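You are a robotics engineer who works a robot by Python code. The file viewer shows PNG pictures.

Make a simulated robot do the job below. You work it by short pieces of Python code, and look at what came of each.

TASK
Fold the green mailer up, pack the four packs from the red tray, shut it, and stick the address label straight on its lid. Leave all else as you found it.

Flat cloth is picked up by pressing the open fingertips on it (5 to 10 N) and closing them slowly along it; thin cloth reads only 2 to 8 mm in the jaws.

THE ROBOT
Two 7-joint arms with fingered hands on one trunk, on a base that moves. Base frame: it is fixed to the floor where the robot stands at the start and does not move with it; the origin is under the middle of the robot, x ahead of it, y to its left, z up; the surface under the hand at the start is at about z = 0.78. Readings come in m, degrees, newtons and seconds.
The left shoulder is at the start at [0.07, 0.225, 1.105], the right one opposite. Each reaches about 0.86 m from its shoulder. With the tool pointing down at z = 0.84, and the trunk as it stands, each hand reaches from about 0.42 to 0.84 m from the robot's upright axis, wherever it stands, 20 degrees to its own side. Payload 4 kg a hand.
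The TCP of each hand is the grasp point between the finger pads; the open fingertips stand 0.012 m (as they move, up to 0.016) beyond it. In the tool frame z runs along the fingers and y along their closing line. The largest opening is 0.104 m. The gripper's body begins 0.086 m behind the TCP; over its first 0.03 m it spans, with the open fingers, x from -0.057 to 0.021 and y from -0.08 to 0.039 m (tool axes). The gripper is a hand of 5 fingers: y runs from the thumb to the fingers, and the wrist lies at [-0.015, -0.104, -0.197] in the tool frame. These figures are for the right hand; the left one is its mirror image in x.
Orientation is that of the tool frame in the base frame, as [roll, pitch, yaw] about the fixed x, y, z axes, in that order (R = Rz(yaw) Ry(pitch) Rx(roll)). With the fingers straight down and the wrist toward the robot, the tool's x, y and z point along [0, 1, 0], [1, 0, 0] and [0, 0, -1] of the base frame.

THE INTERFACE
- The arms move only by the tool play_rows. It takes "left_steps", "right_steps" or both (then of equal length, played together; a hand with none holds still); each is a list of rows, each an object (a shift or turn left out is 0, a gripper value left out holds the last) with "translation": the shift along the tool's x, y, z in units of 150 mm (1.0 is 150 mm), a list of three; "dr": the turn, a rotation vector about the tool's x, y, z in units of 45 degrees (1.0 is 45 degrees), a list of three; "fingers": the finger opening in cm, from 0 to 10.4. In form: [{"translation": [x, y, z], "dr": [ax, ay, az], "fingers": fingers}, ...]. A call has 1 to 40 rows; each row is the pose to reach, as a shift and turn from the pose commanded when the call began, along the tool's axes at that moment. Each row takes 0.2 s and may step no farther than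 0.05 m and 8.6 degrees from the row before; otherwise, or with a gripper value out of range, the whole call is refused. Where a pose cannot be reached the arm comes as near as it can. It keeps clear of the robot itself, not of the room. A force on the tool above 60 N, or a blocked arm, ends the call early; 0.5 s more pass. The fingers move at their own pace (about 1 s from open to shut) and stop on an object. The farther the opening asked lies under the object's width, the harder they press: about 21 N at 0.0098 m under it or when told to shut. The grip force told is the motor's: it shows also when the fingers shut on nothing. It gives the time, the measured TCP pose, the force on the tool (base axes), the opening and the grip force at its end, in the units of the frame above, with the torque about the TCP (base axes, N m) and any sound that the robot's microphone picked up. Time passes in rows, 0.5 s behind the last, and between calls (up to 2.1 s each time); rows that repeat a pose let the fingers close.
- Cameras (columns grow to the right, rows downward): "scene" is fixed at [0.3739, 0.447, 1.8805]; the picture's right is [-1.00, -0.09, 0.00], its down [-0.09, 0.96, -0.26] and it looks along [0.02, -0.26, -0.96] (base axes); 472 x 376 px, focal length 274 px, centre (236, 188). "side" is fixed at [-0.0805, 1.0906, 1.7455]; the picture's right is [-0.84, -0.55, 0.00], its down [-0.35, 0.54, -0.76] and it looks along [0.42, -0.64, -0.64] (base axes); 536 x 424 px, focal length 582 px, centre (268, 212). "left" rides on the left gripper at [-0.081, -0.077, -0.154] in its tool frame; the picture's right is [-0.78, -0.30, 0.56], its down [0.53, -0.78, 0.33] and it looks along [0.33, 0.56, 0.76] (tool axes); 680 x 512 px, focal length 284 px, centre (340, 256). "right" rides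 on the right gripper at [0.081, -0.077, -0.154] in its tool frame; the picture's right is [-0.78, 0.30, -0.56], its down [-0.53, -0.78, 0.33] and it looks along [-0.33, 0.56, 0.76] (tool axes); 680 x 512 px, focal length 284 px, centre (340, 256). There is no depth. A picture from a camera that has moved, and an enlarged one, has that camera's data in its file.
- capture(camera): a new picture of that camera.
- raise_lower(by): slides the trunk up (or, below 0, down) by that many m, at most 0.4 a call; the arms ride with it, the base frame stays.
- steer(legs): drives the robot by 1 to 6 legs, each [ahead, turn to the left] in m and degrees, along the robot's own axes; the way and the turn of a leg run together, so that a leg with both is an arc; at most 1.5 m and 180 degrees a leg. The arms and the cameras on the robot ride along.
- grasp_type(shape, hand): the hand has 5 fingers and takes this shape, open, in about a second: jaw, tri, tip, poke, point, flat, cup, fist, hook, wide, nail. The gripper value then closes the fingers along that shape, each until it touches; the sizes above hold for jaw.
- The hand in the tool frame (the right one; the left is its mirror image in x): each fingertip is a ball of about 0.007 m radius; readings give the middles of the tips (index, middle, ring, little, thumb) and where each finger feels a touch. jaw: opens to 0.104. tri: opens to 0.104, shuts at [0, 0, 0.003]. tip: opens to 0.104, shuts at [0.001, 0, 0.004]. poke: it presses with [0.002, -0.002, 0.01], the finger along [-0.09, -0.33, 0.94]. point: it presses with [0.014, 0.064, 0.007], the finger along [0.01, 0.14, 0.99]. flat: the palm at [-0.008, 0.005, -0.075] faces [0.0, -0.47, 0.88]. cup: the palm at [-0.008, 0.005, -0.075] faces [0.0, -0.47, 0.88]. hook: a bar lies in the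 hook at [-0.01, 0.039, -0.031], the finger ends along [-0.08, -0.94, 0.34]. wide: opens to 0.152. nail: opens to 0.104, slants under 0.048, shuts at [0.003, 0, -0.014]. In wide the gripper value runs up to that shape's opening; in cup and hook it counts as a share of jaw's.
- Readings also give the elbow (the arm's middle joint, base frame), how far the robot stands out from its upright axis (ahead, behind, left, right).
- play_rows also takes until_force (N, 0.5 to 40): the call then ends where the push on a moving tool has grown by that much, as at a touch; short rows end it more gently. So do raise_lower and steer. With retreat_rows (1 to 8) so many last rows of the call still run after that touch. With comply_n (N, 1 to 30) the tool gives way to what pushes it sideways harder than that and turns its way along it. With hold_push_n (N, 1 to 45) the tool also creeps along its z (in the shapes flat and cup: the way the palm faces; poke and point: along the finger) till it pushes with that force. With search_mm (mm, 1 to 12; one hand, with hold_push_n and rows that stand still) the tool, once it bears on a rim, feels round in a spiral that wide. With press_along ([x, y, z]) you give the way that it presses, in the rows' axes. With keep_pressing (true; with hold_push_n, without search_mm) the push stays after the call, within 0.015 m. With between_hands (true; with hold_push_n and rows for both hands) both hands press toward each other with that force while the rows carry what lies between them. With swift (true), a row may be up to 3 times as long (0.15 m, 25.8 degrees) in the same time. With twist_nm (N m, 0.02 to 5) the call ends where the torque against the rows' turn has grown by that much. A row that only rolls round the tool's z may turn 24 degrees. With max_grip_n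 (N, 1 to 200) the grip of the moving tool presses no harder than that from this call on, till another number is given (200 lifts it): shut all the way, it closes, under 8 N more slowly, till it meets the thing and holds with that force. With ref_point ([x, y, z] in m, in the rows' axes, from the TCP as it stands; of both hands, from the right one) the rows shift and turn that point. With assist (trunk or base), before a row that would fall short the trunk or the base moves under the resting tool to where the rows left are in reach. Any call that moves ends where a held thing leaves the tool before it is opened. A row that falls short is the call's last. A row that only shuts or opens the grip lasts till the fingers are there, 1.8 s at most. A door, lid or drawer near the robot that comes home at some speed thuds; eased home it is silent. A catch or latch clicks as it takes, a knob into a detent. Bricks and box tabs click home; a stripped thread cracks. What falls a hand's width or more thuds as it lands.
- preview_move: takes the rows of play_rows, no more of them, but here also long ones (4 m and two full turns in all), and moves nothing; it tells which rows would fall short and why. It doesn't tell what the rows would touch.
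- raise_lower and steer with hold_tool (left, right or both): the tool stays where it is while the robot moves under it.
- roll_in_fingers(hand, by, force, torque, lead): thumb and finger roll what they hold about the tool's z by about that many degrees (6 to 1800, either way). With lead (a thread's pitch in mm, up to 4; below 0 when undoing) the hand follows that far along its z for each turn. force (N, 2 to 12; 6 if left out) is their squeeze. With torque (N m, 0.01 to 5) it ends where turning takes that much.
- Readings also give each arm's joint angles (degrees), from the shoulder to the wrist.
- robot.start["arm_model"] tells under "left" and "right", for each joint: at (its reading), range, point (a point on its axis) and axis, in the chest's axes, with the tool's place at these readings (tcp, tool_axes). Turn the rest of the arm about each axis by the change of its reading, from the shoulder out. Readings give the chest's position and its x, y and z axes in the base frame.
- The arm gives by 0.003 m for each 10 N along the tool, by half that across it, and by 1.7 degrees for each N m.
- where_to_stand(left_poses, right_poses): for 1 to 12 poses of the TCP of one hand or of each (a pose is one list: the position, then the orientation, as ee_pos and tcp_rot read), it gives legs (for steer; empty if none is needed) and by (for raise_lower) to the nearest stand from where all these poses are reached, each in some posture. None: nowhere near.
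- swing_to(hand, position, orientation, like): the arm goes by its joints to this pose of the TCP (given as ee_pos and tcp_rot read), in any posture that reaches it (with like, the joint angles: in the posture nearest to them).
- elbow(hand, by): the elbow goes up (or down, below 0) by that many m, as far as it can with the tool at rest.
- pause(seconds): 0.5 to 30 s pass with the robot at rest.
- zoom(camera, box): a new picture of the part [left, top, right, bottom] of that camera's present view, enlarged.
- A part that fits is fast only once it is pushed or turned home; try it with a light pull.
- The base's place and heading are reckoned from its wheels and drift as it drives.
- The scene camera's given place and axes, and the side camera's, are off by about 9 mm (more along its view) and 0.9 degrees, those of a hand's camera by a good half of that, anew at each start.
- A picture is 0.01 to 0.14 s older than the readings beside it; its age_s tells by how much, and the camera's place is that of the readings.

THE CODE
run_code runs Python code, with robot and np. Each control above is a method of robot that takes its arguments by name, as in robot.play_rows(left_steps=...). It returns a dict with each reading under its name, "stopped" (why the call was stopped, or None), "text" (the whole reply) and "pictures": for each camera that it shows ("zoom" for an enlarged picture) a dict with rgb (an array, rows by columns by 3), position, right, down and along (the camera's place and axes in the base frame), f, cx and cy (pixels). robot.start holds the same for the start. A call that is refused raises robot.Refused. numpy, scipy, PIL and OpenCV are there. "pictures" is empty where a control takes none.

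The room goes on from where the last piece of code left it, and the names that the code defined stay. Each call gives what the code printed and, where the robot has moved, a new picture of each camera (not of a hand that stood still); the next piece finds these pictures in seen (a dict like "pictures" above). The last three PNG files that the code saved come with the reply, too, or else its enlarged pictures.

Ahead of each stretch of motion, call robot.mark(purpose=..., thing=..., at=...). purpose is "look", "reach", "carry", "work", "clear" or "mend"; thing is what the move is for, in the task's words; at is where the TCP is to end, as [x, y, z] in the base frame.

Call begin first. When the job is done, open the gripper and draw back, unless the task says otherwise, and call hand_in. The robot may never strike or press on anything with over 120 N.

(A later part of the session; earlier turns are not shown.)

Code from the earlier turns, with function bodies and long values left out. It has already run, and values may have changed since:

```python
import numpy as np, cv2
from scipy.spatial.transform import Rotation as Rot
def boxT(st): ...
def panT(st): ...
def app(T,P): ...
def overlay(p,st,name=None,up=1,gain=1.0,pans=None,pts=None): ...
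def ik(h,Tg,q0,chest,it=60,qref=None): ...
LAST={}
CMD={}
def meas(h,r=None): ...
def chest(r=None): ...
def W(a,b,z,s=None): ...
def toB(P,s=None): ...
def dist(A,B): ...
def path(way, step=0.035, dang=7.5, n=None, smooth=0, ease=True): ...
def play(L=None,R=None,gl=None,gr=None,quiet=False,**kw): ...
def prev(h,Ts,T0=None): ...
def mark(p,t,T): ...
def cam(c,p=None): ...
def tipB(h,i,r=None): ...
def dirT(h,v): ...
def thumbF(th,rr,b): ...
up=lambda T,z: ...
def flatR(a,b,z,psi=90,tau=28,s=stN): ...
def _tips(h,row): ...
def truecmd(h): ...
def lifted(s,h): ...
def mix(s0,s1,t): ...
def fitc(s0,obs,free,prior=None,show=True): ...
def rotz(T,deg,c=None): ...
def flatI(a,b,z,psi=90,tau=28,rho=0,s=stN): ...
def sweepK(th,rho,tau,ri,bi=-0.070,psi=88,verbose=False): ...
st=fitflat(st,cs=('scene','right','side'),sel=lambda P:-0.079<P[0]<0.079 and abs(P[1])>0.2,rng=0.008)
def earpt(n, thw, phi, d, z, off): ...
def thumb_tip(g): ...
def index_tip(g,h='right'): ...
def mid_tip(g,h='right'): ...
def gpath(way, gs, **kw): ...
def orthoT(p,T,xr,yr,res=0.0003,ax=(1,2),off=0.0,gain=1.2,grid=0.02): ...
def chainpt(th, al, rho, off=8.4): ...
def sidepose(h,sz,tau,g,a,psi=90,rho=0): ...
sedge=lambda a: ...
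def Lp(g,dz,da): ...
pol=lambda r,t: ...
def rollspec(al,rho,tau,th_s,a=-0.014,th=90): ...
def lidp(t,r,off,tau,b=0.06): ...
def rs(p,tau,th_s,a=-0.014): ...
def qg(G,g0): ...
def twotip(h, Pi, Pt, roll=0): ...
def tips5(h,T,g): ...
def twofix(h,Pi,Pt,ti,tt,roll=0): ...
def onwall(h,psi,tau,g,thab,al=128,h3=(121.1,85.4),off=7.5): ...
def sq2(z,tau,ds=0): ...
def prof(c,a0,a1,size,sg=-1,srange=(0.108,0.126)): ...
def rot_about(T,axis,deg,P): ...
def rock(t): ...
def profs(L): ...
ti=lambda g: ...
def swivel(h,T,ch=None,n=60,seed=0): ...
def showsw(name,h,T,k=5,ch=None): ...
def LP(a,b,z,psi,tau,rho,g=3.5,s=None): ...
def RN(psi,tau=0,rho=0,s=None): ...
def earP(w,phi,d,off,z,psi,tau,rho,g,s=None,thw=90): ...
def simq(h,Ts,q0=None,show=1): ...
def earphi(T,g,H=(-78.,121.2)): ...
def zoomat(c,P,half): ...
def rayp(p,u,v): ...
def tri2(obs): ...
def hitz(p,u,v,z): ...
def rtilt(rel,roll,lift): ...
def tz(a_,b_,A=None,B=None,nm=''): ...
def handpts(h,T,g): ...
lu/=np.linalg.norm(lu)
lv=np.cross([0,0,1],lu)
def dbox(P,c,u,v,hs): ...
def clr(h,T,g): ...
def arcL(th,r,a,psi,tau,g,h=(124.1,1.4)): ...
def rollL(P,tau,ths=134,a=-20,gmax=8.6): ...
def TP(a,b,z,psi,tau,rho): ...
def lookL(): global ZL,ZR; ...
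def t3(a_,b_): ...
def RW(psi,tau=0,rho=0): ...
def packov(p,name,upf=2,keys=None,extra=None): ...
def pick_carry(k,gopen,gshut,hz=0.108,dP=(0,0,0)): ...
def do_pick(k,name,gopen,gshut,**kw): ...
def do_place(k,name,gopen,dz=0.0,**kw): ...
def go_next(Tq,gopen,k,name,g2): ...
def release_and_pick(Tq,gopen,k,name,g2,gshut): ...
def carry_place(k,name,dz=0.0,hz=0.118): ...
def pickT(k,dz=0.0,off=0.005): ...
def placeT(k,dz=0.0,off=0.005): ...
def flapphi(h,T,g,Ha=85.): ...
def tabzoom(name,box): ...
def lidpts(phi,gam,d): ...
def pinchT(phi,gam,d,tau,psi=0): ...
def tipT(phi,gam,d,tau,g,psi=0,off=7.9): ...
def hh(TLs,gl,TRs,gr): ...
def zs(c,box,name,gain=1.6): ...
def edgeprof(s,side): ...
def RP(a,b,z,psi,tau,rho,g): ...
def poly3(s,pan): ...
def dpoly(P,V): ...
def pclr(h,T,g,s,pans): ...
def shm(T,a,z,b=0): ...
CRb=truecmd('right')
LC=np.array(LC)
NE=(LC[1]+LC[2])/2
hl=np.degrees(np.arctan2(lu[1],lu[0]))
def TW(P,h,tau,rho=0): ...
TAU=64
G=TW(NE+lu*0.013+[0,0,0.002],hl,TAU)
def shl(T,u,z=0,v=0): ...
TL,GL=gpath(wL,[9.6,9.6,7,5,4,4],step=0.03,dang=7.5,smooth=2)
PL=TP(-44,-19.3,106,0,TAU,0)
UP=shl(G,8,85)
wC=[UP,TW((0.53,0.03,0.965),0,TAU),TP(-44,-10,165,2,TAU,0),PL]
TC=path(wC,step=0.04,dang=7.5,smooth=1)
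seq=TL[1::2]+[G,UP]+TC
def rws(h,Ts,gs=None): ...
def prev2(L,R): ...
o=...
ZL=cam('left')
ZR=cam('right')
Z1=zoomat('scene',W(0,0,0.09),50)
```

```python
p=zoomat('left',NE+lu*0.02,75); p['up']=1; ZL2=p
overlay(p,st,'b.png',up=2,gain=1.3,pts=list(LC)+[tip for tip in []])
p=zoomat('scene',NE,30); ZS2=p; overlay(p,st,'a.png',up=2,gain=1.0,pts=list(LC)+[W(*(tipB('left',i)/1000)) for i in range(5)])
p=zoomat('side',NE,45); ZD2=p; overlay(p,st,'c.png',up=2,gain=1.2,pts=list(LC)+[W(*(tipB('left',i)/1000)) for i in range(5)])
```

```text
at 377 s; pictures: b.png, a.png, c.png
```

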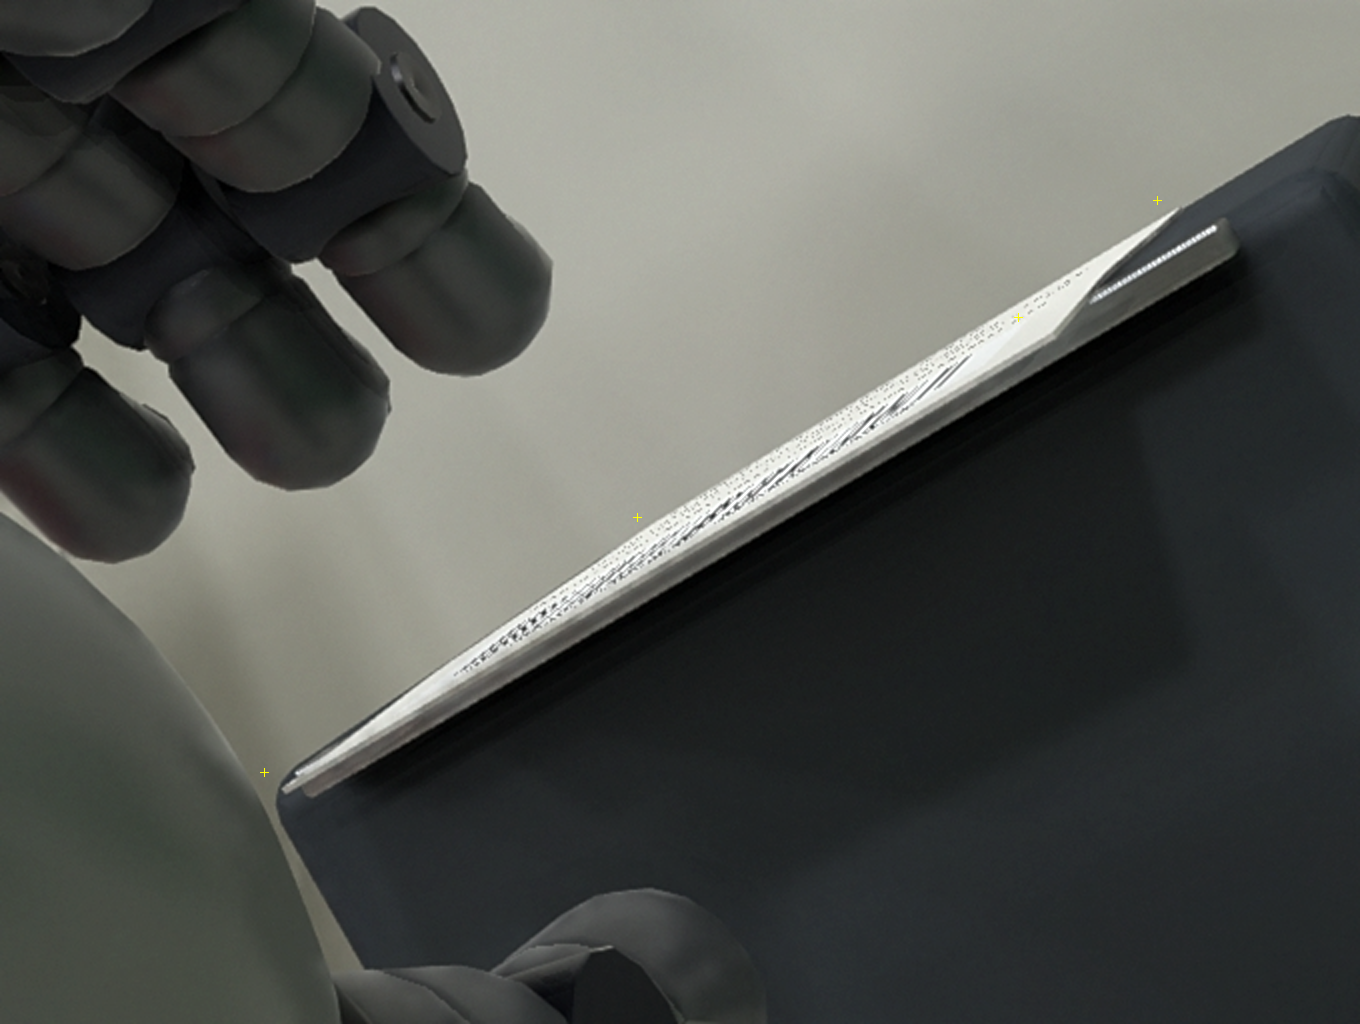

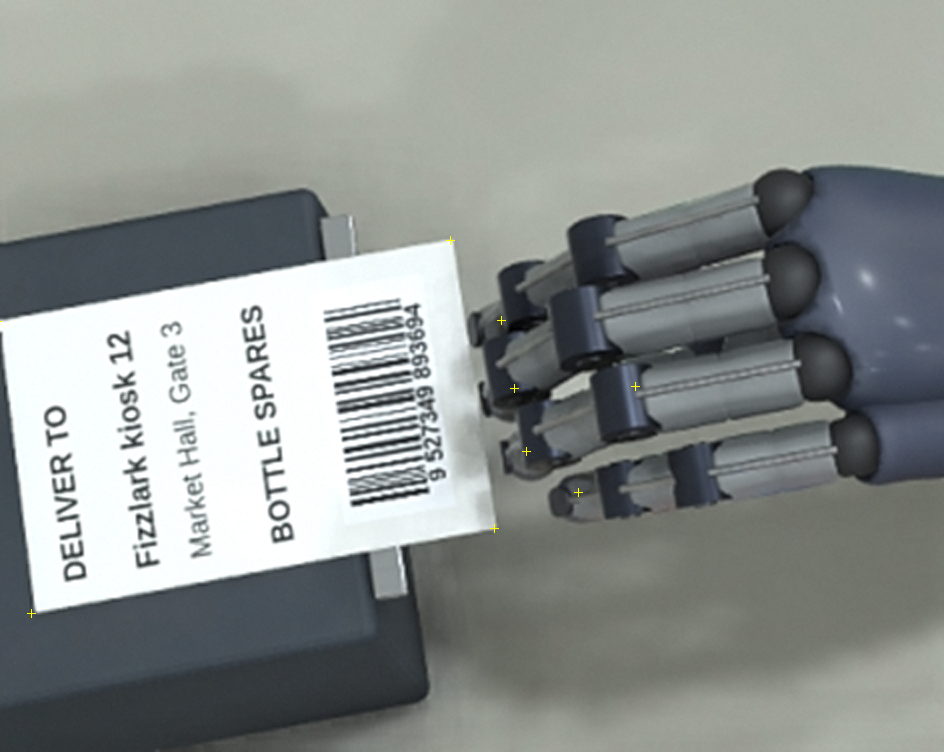

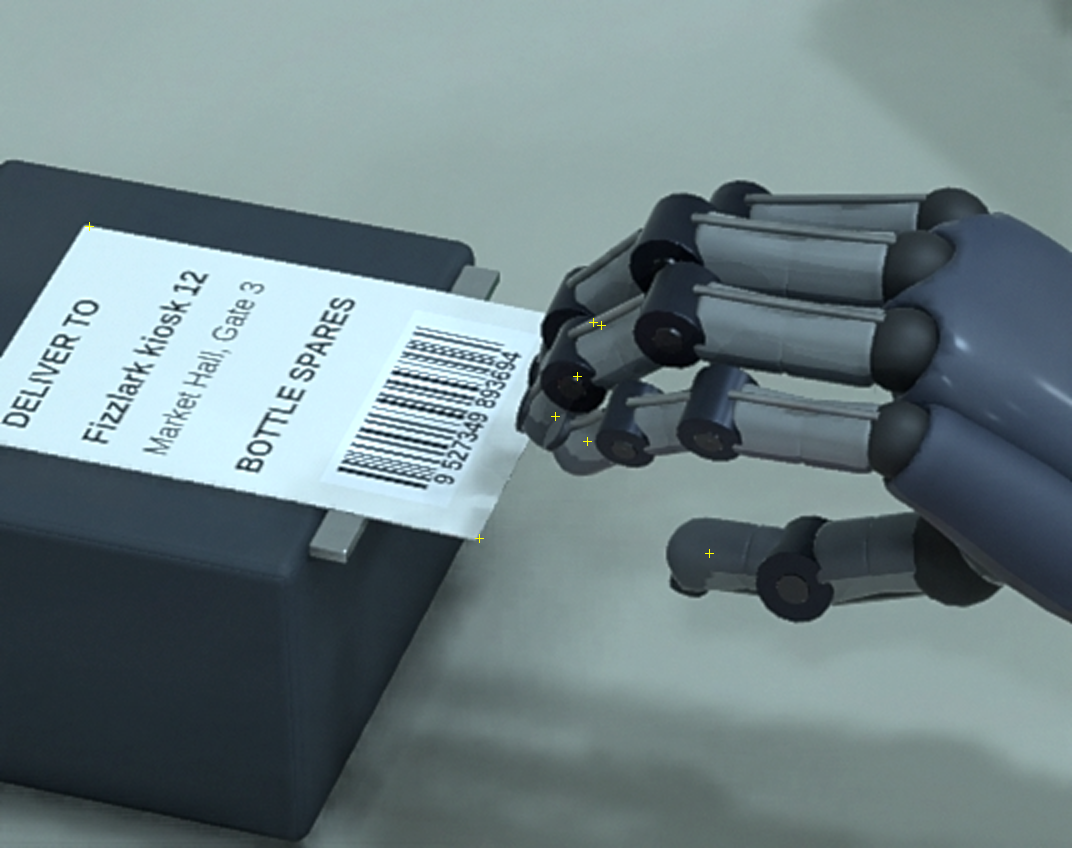

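```python
G=TW(NE+lu*0.012-lv*0.002+[0,0,-0.0003],hl,TAU)
TT=path([CMD['left'],G],n=4,ease=False)
mark('reach','address label',G)
r=play(L=TT+[G,G,G],gl=[3.6,3.2,2.6,2.0,0,0,0],max_grip_n=10)
print(r['left_fingertips'],r['left_ft_torque'])
p=zoomat('left',NE+lu*0.03,110); overlay(p,st,'b.png',up=2,gain=1.3,pts=list(LC))
p=zoomat('side',NE,45); overlay(p,st,'c.png',up=2,gain=1.2,pts=list(LC))
```

```text
t=379.8 stopped=None
 l B=[-38.1 387.1  77.4] F_B=[ 1.7 -0.1  3.4] gap=0.0021 gf=10.0 q=[16, 50, -67, 103, 118, 97, -66] err=1.8mm 0.3deg
 r B=[-147.3   32.7   94.9] F_B=[0.4 0.3 0.8] gap=0.0643 gf=0.1 q=[17, 18, -89, 117, -66, -93, 104] err=1.0mm 0.2deg
  | left_mean force: [-0.11, -0.42, 2.72]
  | left_touch: [[-0.0054, 0.0016, 0.0064], [0.0112, 0.0011, 0.0054], [0.0264, 0.0004, 0.0018], -, [-0.0011, -0.0026, -0.0036]]
  | right_mean force: [-0.09, -0.22, 0.05]
  | left joints allow a turn about the tool's z of: [110.0, -180.0]
  | stops so far: 1, the hardest at 61 N
[[-0.005, 0.0061, 0.0044], [0.0115, 0.0066, 0.0028], [0.0269, 0.0052, -0.0004], [0.0424, 0.0054, -0.0121], [-0.0004, -0.006, 0.0021]] [0.07, -0.06, 0.03]
at 380 s; pictures: scene, left, side, b.png, c.png
```

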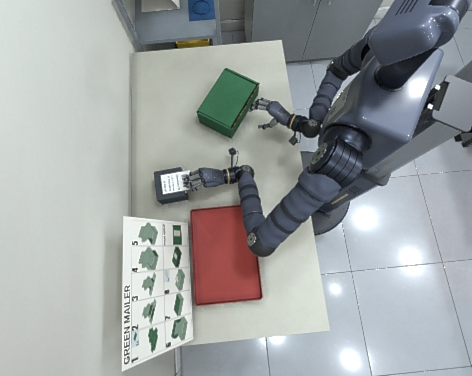

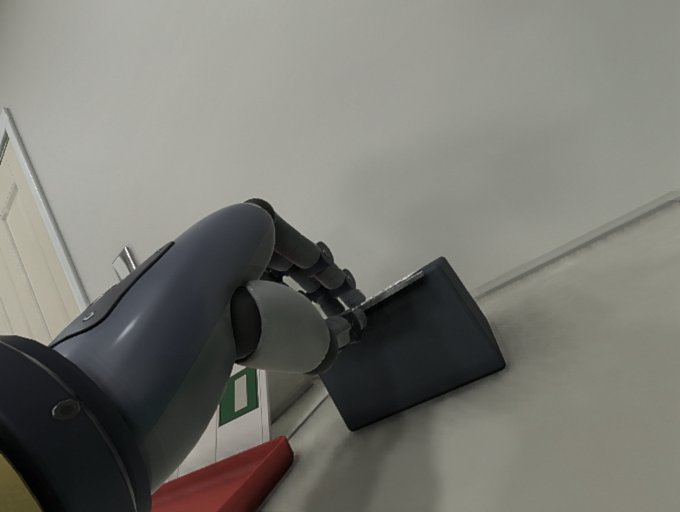

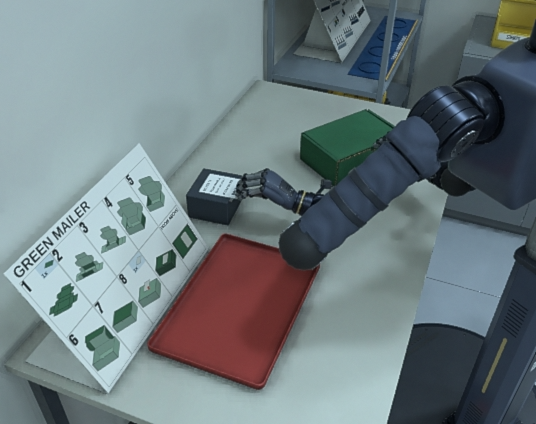

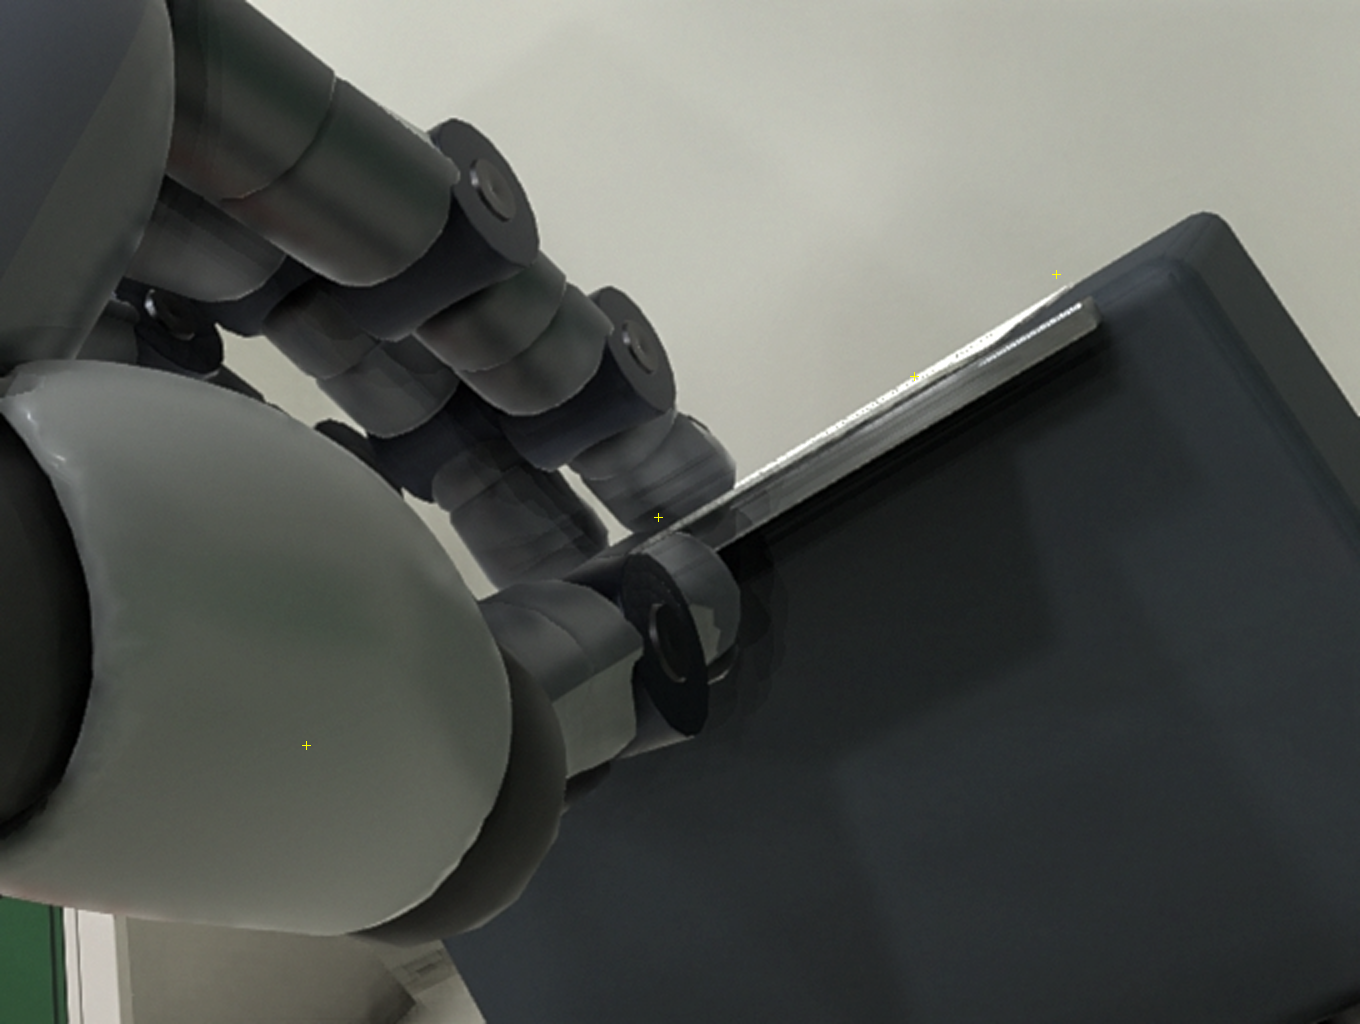

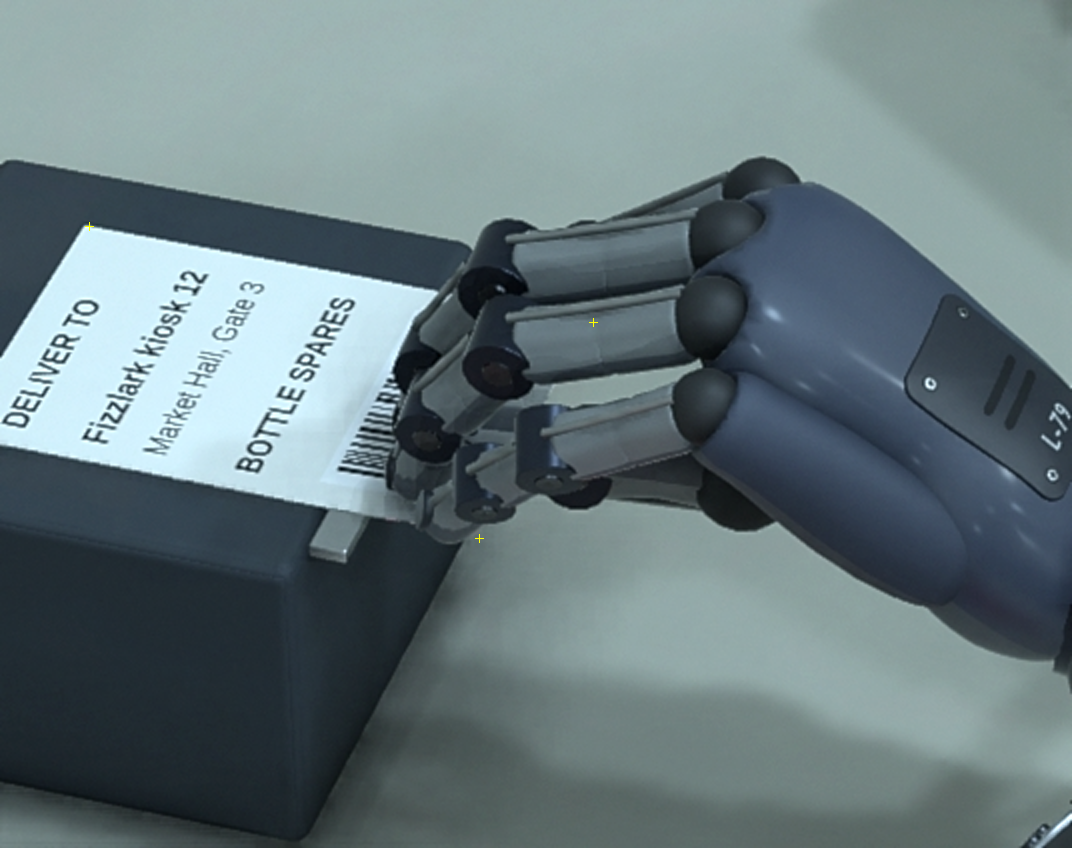

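```python
C0=CMD['left'].copy()
TT=[shl(C0,u,z) for u,z in ((0.3,5),(1,11),(2,18),(3.5,26),(6,35),(9,44),(12,54),(14,64),(14,75))]
mark('work','address label (peel it off)',TT[-1])
r=play(L=TT,gl=0,until_force=10)
print(r['left_fingertips'],r['left_ft_torque'])
Pm=meas('left')[:3,3]+lu*0.04-[0,0,0.03]
ZL=zoomat('left',Pm,150); overlay(ZL,st,'b.png',up=2,gain=1.3,pts=list(LC))
ZD=zoomat('side',Pm,55); overlay(ZD,st,'c.png',up=2,gain=1.2,pts=list(LC))
ZS=zoomat('scene',Pm,32); overlay(ZS,st,'a.png',up=2,gain=1.0,pts=list(LC))
```

```text
t=383.3 stopped=None
 l B=[-28.5 396.2 151.7] F_B=[-0.6  0.6  0.4] gap=0.0001 gf=9.8 q=[19, 57, -62, 115, 124, 96, -75] err=1.0mm 0.2deg
 r B=[-147.2   33.1   94.8] F_B=[-0.4 -0.9 -0.1] gap=0.0643 gf=0.1 q=[17, 18, -89, 117, -66, -94, 104] err=0.6mm 0.1deg
  | left_touch: [[-0.0054, 0.0002, 0.0026], [0.0118, 0.0014, 0.0032], -, -, [0.0006, 0.0004, 0.0032]]
  | left joints allow a turn about the tool's z of: [90.0, -180.0]
  | stops so far: 1, the hardest at 61 N
[[-0.0053, 0.0049, 0.0042], [0.0115, 0.0066, 0.0028], [0.0274, 0.004, -0.0008], [0.0415, 0.003, -0.0125], [0.0002, -0.005, 0.0012]] [0.0, -0.02, 0.03]
at 383 s; pictures: scene, left, side, b.png, c.png, a.png
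```

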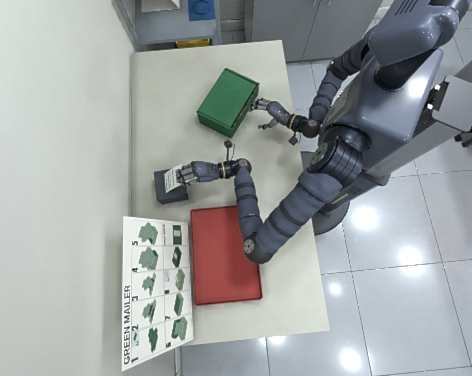

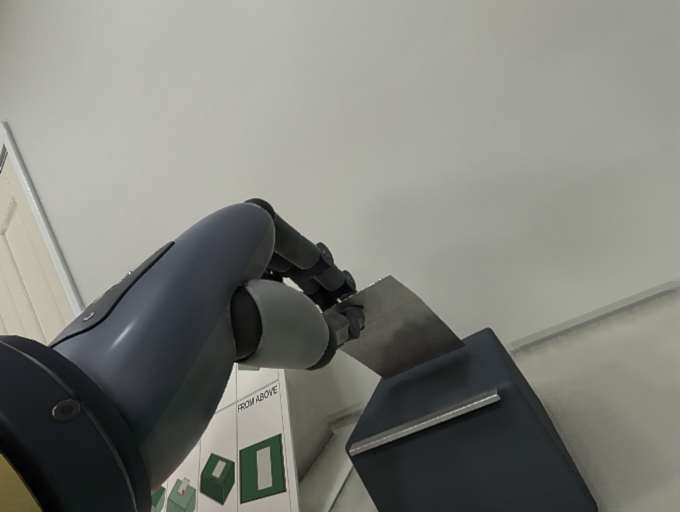

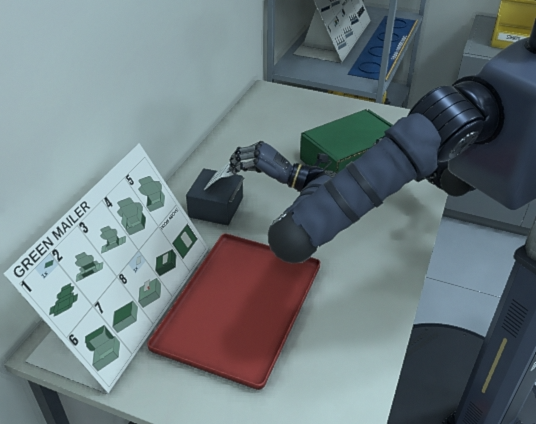

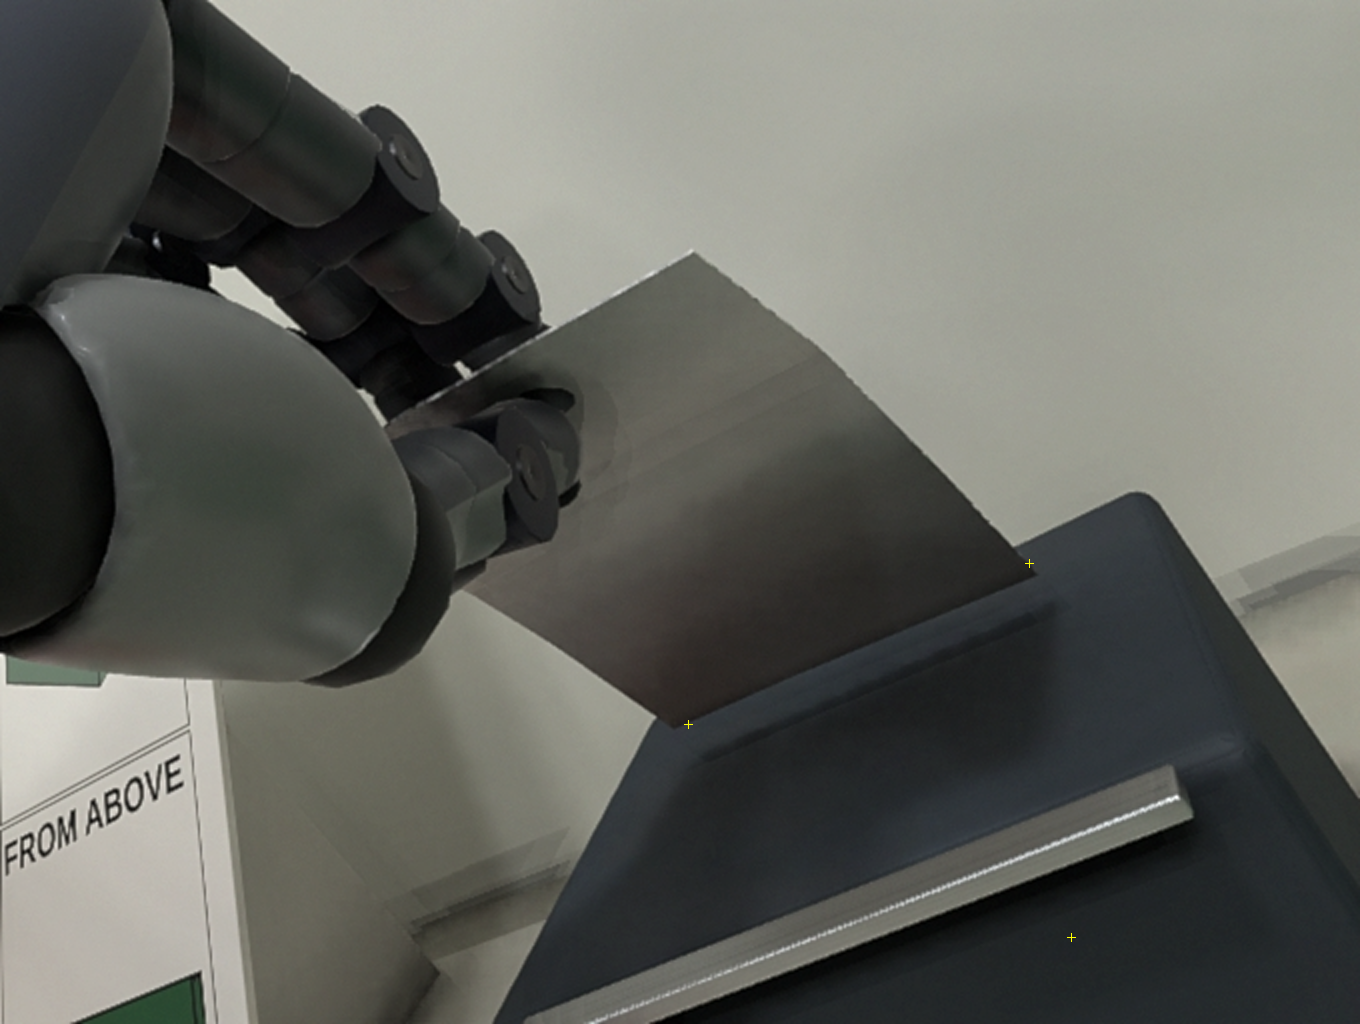

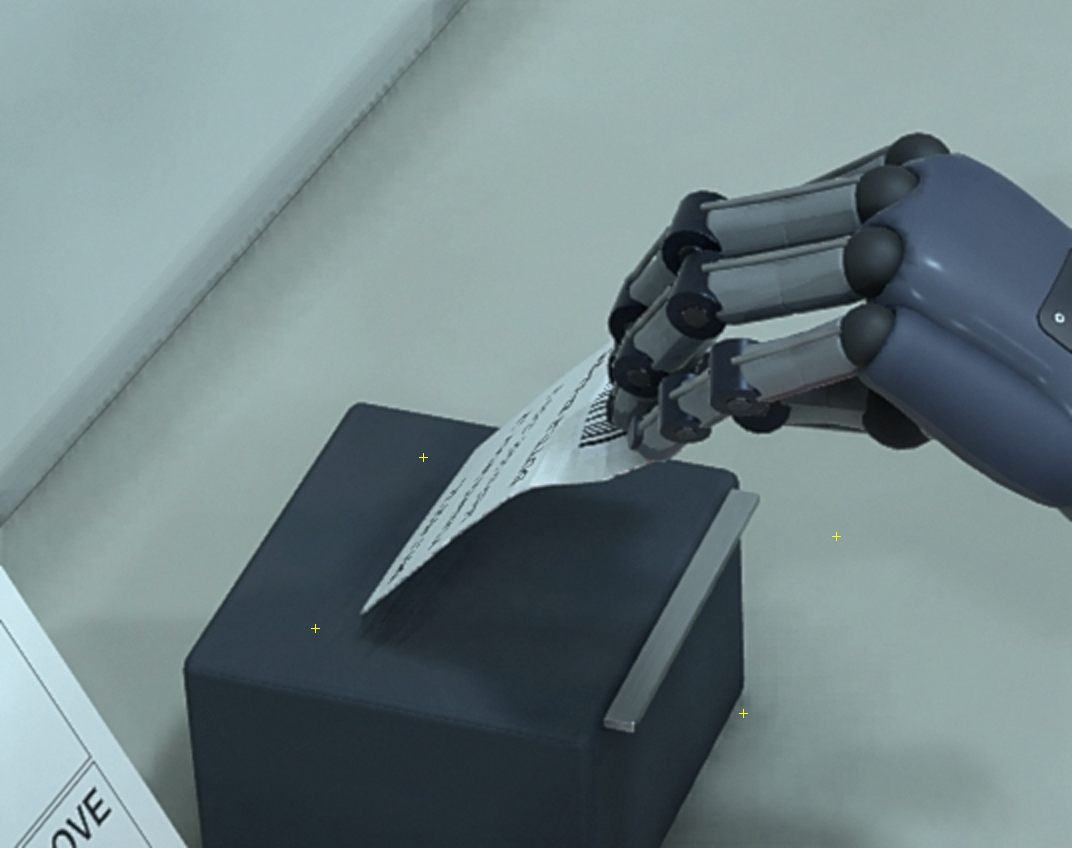

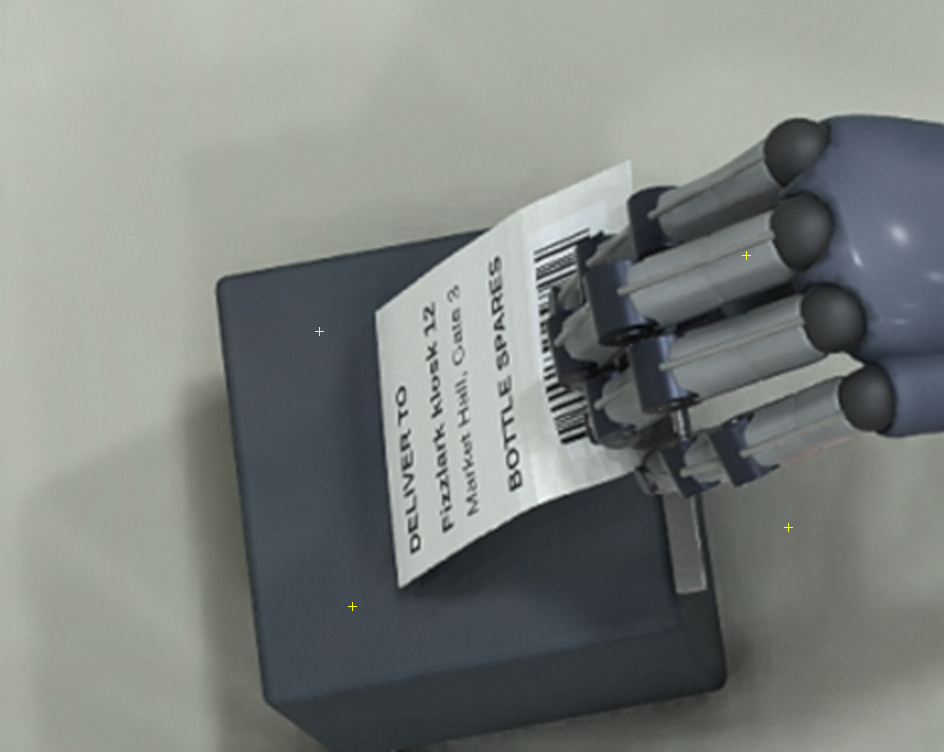

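```python
def tri(obs,up=2):
    A=np.zeros((3,3)); b=np.zeros(3); rays=[]
    for p,u,v in obs:
        d=np.array(p['along'])+np.array(p['right'])*(u/up-p['cx'])/p['f']+np.array(p['down'])*(v/up-p['cy'])/p['f']; d/=np.linalg.norm(d)
        M=np.eye(3)-np.outer(d,d); A+=M; b+=M@np.array(p['position']); rays.append((M,np.array(p['position'])))
    X=np.linalg.solve(A,b); return X,[round(float(np.linalg.norm(M@(X-o))*1000),1) for M,o in rays]
M=meas('left'); pts={}
for n,o in dict(farL=[(ZD,362,613),(ZS,400,588),(ZL,676,729)],farL2=[(ZD,362,613),(ZS,400,588)],farR=[(ZS,375,312),(ZL,1038,575)],nearR=[(ZS,630,160),(ZL,694,251)],kinkR=[(ZS,521,210),(ZL,822,347)],kinkL=[(ZS,533,503),(ZD,528,489)]).items():
    X,e=tri(o); pts[n]=X; D=X-M[:3,3]; print(n,np.round(X,4),np.round([D@lu*1000,D@lv*1000,D[2]*1000],1),e)
d=pts['farL']-pts['farR']; print(np.linalg.norm(d),np.degrees(np.arctan2(d[1],d[0]))-90,hl)
```

```text
farL [0.672 0.227 0.861] [ 75.3  37.2 -70.3] [1.4, 1.4, 0.7]
farL2 [0.67  0.229 0.865] [ 74.2  39.5 -66.9] [0.7, 0.7]
farR [0.691 0.154 0.859] [ 72.3 -38.8 -72.4] [0.3, 0.3]
nearR [0.611 0.131 0.936] [-11.  -37.4   4.5] [0.6, 0.6]
kinkR [0.641 0.14  0.915] [ 20.9 -38.  -16.2] [0.8, 0.8]
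kinkL [0.626 0.215 0.913] [ 28.2  38.5 -18.7] [0.2, 0.2]
0.07607552794312471 14.31140573108965 16.552235728166156
at 383 s; pictures: none, as the robot has not moved
```

```python
Z1=zoomat('scene',W(0,0,0.06),44); Z1['up']=2
overlay(Z1,st,'a.png',up=2,gain=1.3,pans=['base'] if 'base' in panT(st) else ['T'])
Z2=zoomat('side',W(0,0,0.06),62); Z2['up']=2
overlay(Z2,st,'b.png',up=2,gain=1.5,pans=['base'] if 'base' in panT(st) else ['T'])
print(list(panT(st).keys()))
```

```text
['base', 'F', 'K', 'lid', 'T', 'eFL', 'eKL', 'dL', 'oL', 'sL', 'iL', 'eFR', 'eKR', 'dR', 'oR', 'sR', 'iR']
at 383 s; pictures: a.png, b.png
```

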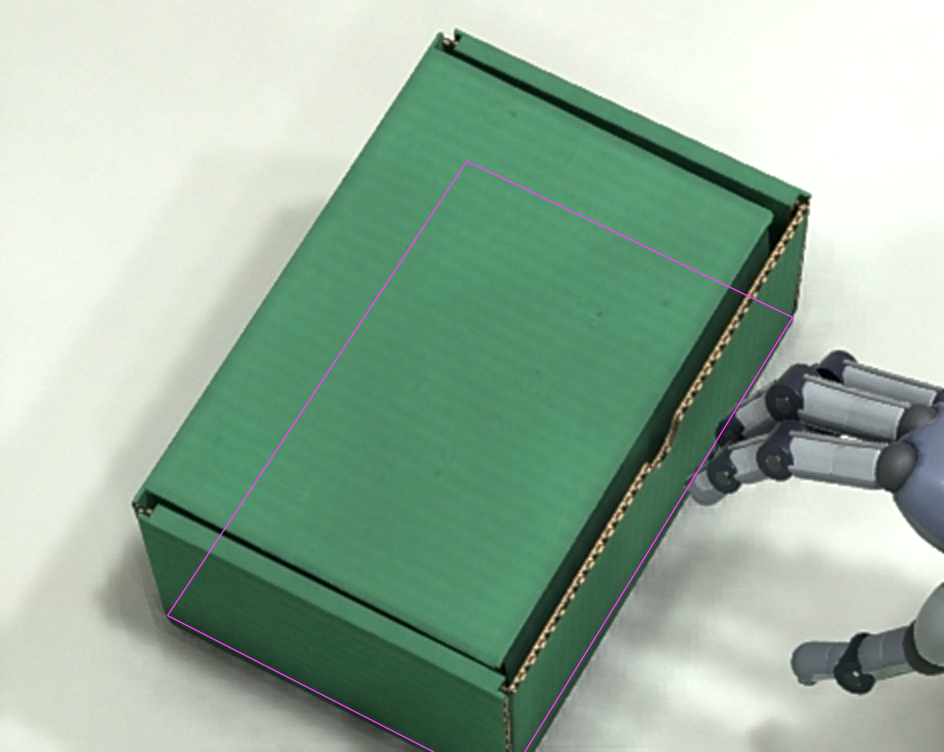

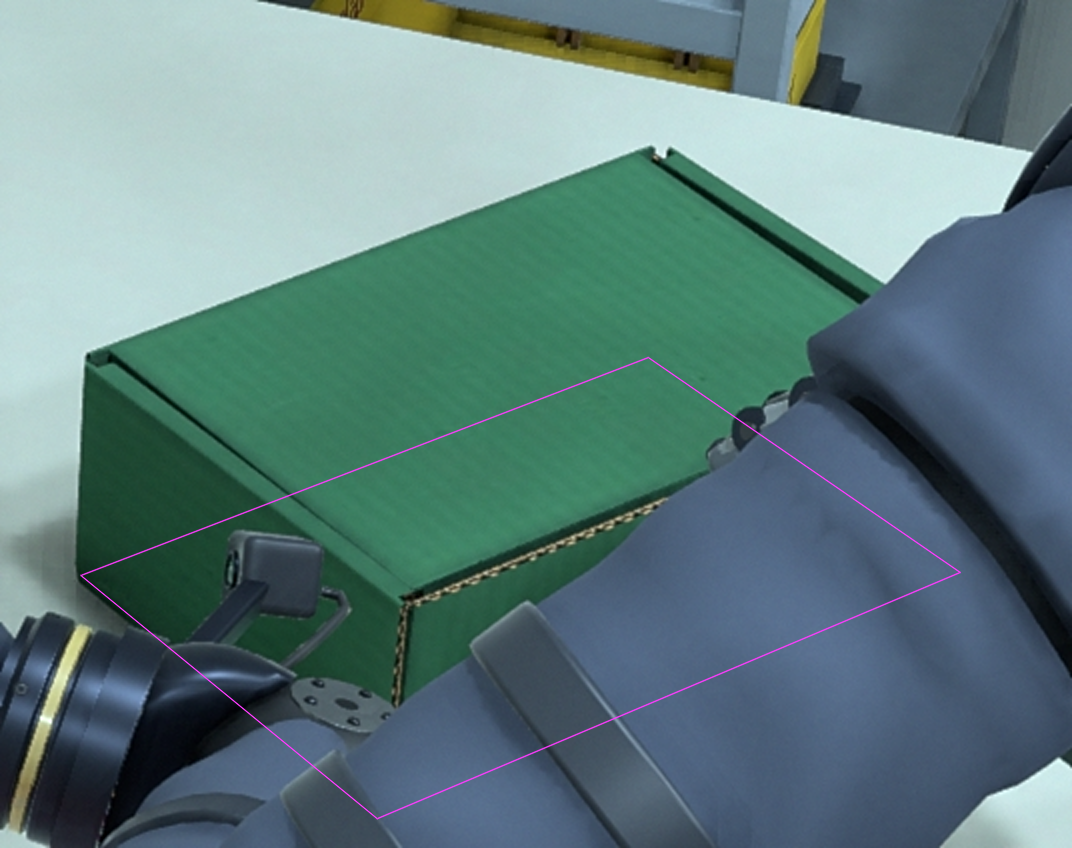

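```python
def hz(p,u,v,z,up=2):
    d=np.array(p['along'])+np.array(p['right'])*(u/up-p['cx'])/p['f']+np.array(p['down'])*(v/up-p['cy'])/p['f']; o=np.array(p['position'])
    return o+d*(z-o[2])/d[2]
Q={n:hz(Z1,u,v,z) for n,(u,v,z) in dict(lBR=(443,49,.8665),lFR=(772,213,.864),lFL=(501,668,.864),lBL=(146,492,.8665),wBR=(457,30,.866),wFR=(809,196,.866),wBL=(137,513,.866),wFL=(503,695,.866),FR=(806,204,.8645),FL=(511,689,.8645),KR=(439,34,.865),KL=(133,503,.865)).items()}
for n,P in Q.items(): print(n,np.round(toB(P)*1000,1))
def ang(a,b): d=Q[a]-Q[b]; return np.degrees(np.arctan2(d[1],d[0]))
print(ang('wBR','wFR'),ang('wBL','wFL'),ang('lBR','lFR'),ang('lBL','lFL'),ang('FL','FR')-90,ang('KL','KR')-90,ang('lFL','lFR')-90,ang('wBL','wBR')-90)
for n,o in dict(KR=[(Z1,439,34),(Z2,653,147)],KL=[(Z1,133,503),(Z2,87,356)],FL=[(Z1,511,689),(Z2,408,603)],wBR=[(Z1,457,30),(Z2,671,148)],lFL=[(Z1,501,668),(Z2,411,592)]).items():
    X,e=tri(o); print(n,np.round(toB(X)*1000,1),e)
```

```text
lBR [  79.4 -111.4   86.5]
lFR [ -71.5 -110.    84. ]
lFL [-75.9 114.7  84. ]
lBL [ 79.7 117.2  86.5]
wBR [  79.2 -122.3   86. ]
wFR [ -81.2 -122.6   86. ]
wBL [ 78.2 126.4  86. ]
wFL [-82.6 125.   86. ]
FR [ -81.5 -119.8   84.5]
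FL [-83.6 120.7  84.5]
KR [  85.1 -117.8   85. ]
KL [ 82.3 123.   85. ]
-23.408254227663477 -22.997410116460255 -24.05795336985109 -22.58085618598359 -22.987283265478908 -22.83490806035377 -22.388820871996742 -23.273792213042057
KR [  84.4 -117.5   86.1] [0.4, 0.4]
KL [ 81.9 123.8  86.1] [0.3, 0.3]
FL [-83.4 122.4  85.9] [1.2, 1.2]
wBR [  78.6 -121.1   87.5] [0.2, 0.2]
lFL [-74.9 114.5  81.8] [0.8, 0.8]
at 383 s; pictures: none, as the robot has not moved
```

```python
c=W(-0.0015,0.0017,0); st.update(x=float(c[0]),y=float(c[1]),yaw=-23.0,K=87,F=89,lid=94); SN=dict(st)
aW=boxT(st)[:3,0].copy(); bW=boxT(st)[:3,1].copy()
HOV=TP(62.5-74,-19.3,165,0,TAU,0)
C0=CMD['left'].copy()
wC=[C0,shl(C0,-12,28,-25),TW((0.555,0.01,0.975),-3,TAU),TP(-12,0,185,2,TAU,0),HOV]
TC=path(wC,step=0.034,dang=7.5,smooth=2)
WR=TP(45,-122,150,85,8,0)
wR=[CMD['right'],TP(-140,5,150,8,42,12),TP(-70,-90,185,48,25,4),WR]
TRr=path(wR,n=len(TC),smooth=1); GR=list(np.linspace(6.5,3.2,len(TC)))
print(len(TC),max(dist(a,b)[1] for a,b in zip(TRr,TRr[1:])),prev2(TC,TRr)[:60])
for i,(A,B) in enumerate(zip(TC,TRr)):
    far=app(A,np.linalg.inv(C0)[:3,:3]@(pts['farL']+pts['farR'])/2+np.linalg.inv(C0)[:3,3])
    dmin=min(np.linalg.norm(P-Q_)-r-s for P,r in handpts('left',A,0.3) for Q_,s in handpts('right',B,GR[i]))
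    bx=int(1000*min(dbox(P,W(0,0,0.043),aW,bW,(0.087,0.126,0.043))-r for P,r in handpts('right',B,GR[i])))
    print(i,np.round(toB(far)*1000),int(dmin*1000),bx)
```

```text
14 7.803670764674411 every row is in reach
left fingertips at the last pose, as n
0 [ 37. 429.  93.] 135 52
1 [ 42. 397. 107.] 139 74
2 [ 47. 361. 113.] 145 73
3 [ 51. 323. 117.] 141 71
4 [ 54. 286. 120.] 134 68
5 [ 57. 249. 121.] 129 67
6 [ 58. 212. 122.] 126 68
7 [ 60. 175. 121.] 125 67
8 [ 61. 139. 120.] 128 69
9 [ 61. 103. 119.] 135 68
10 [ 62.  67. 116.] 139 64
11 [ 62.  31. 113.] 133 60
12 [ 62.  -5. 106.] 120 56
13 [ 63. -20.  94.] 120 54
at 383 s; pictures: scene, side
```

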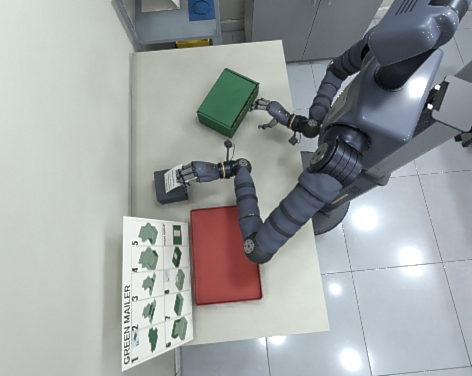

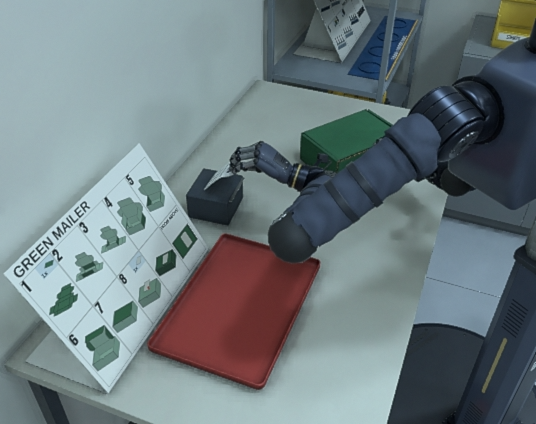

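```python
HOV=TP(62.5-74,-19.3,172,0,TAU,0)
wC=[C0,shl(C0,-12,30,-25),TW((0.555,0.01,0.978),-3,TAU),TP(-12,5,188,2,TAU,0),HOV]
TC=path(wC,n=17,smooth=2)
TRr=path(wR,n=len(TC),smooth=1); GR=list(np.linspace(6.5,3.2,len(TC)))
mark('carry','address label',HOV)
r=play(L=TC,R=TRr,gl=0,gr=GR)
Pm=W(0.02,-0.019,0.11)
ZS=zoomat('scene',Pm,40); overlay(ZS,st,'a.png',up=2,gain=1.1,pans=['lid'])
ZL=cam('left'); overlay(ZL,st,'b.png',up=2,gain=1.3,pans=['lid'])
ZR=cam('right'); overlay(ZR,st,'c.png',up=2,gain=1.2,pans=['lid'])
```

```text
t=388.3 stopped=None
 l B=[-10.8 -21.1 170.7] F_B=[-0.1  0.4 -0.5] gap=0.0006 gf=10.2 q=[31, 16, -82, 107, 112, 82, -94] err=2.3mm 0.3deg
 r B=[  45.9 -122.1  149.8] F_B=[-0.1  1.   0.3] gap=0.0325 gf=0.0 q=[71, 44, -77, 84, 113, -58, -57] err=0.9mm 0.5deg
  | left_touch: [[-0.0062, -0.0001, 0.0031], [0.0109, 0.0014, 0.0016], -, -, [-0.0006, 0.0001, 0.0027]]
  | left joints allow a turn about the tool's z of: [80.0, -60.0]
  | right joints allow a turn about the tool's z of: [200.0, -130.0]
  | stops so far: 1, the hardest at 61 N
at 388 s; pictures: scene, right, left, side, a.png, b.png, c.png
```

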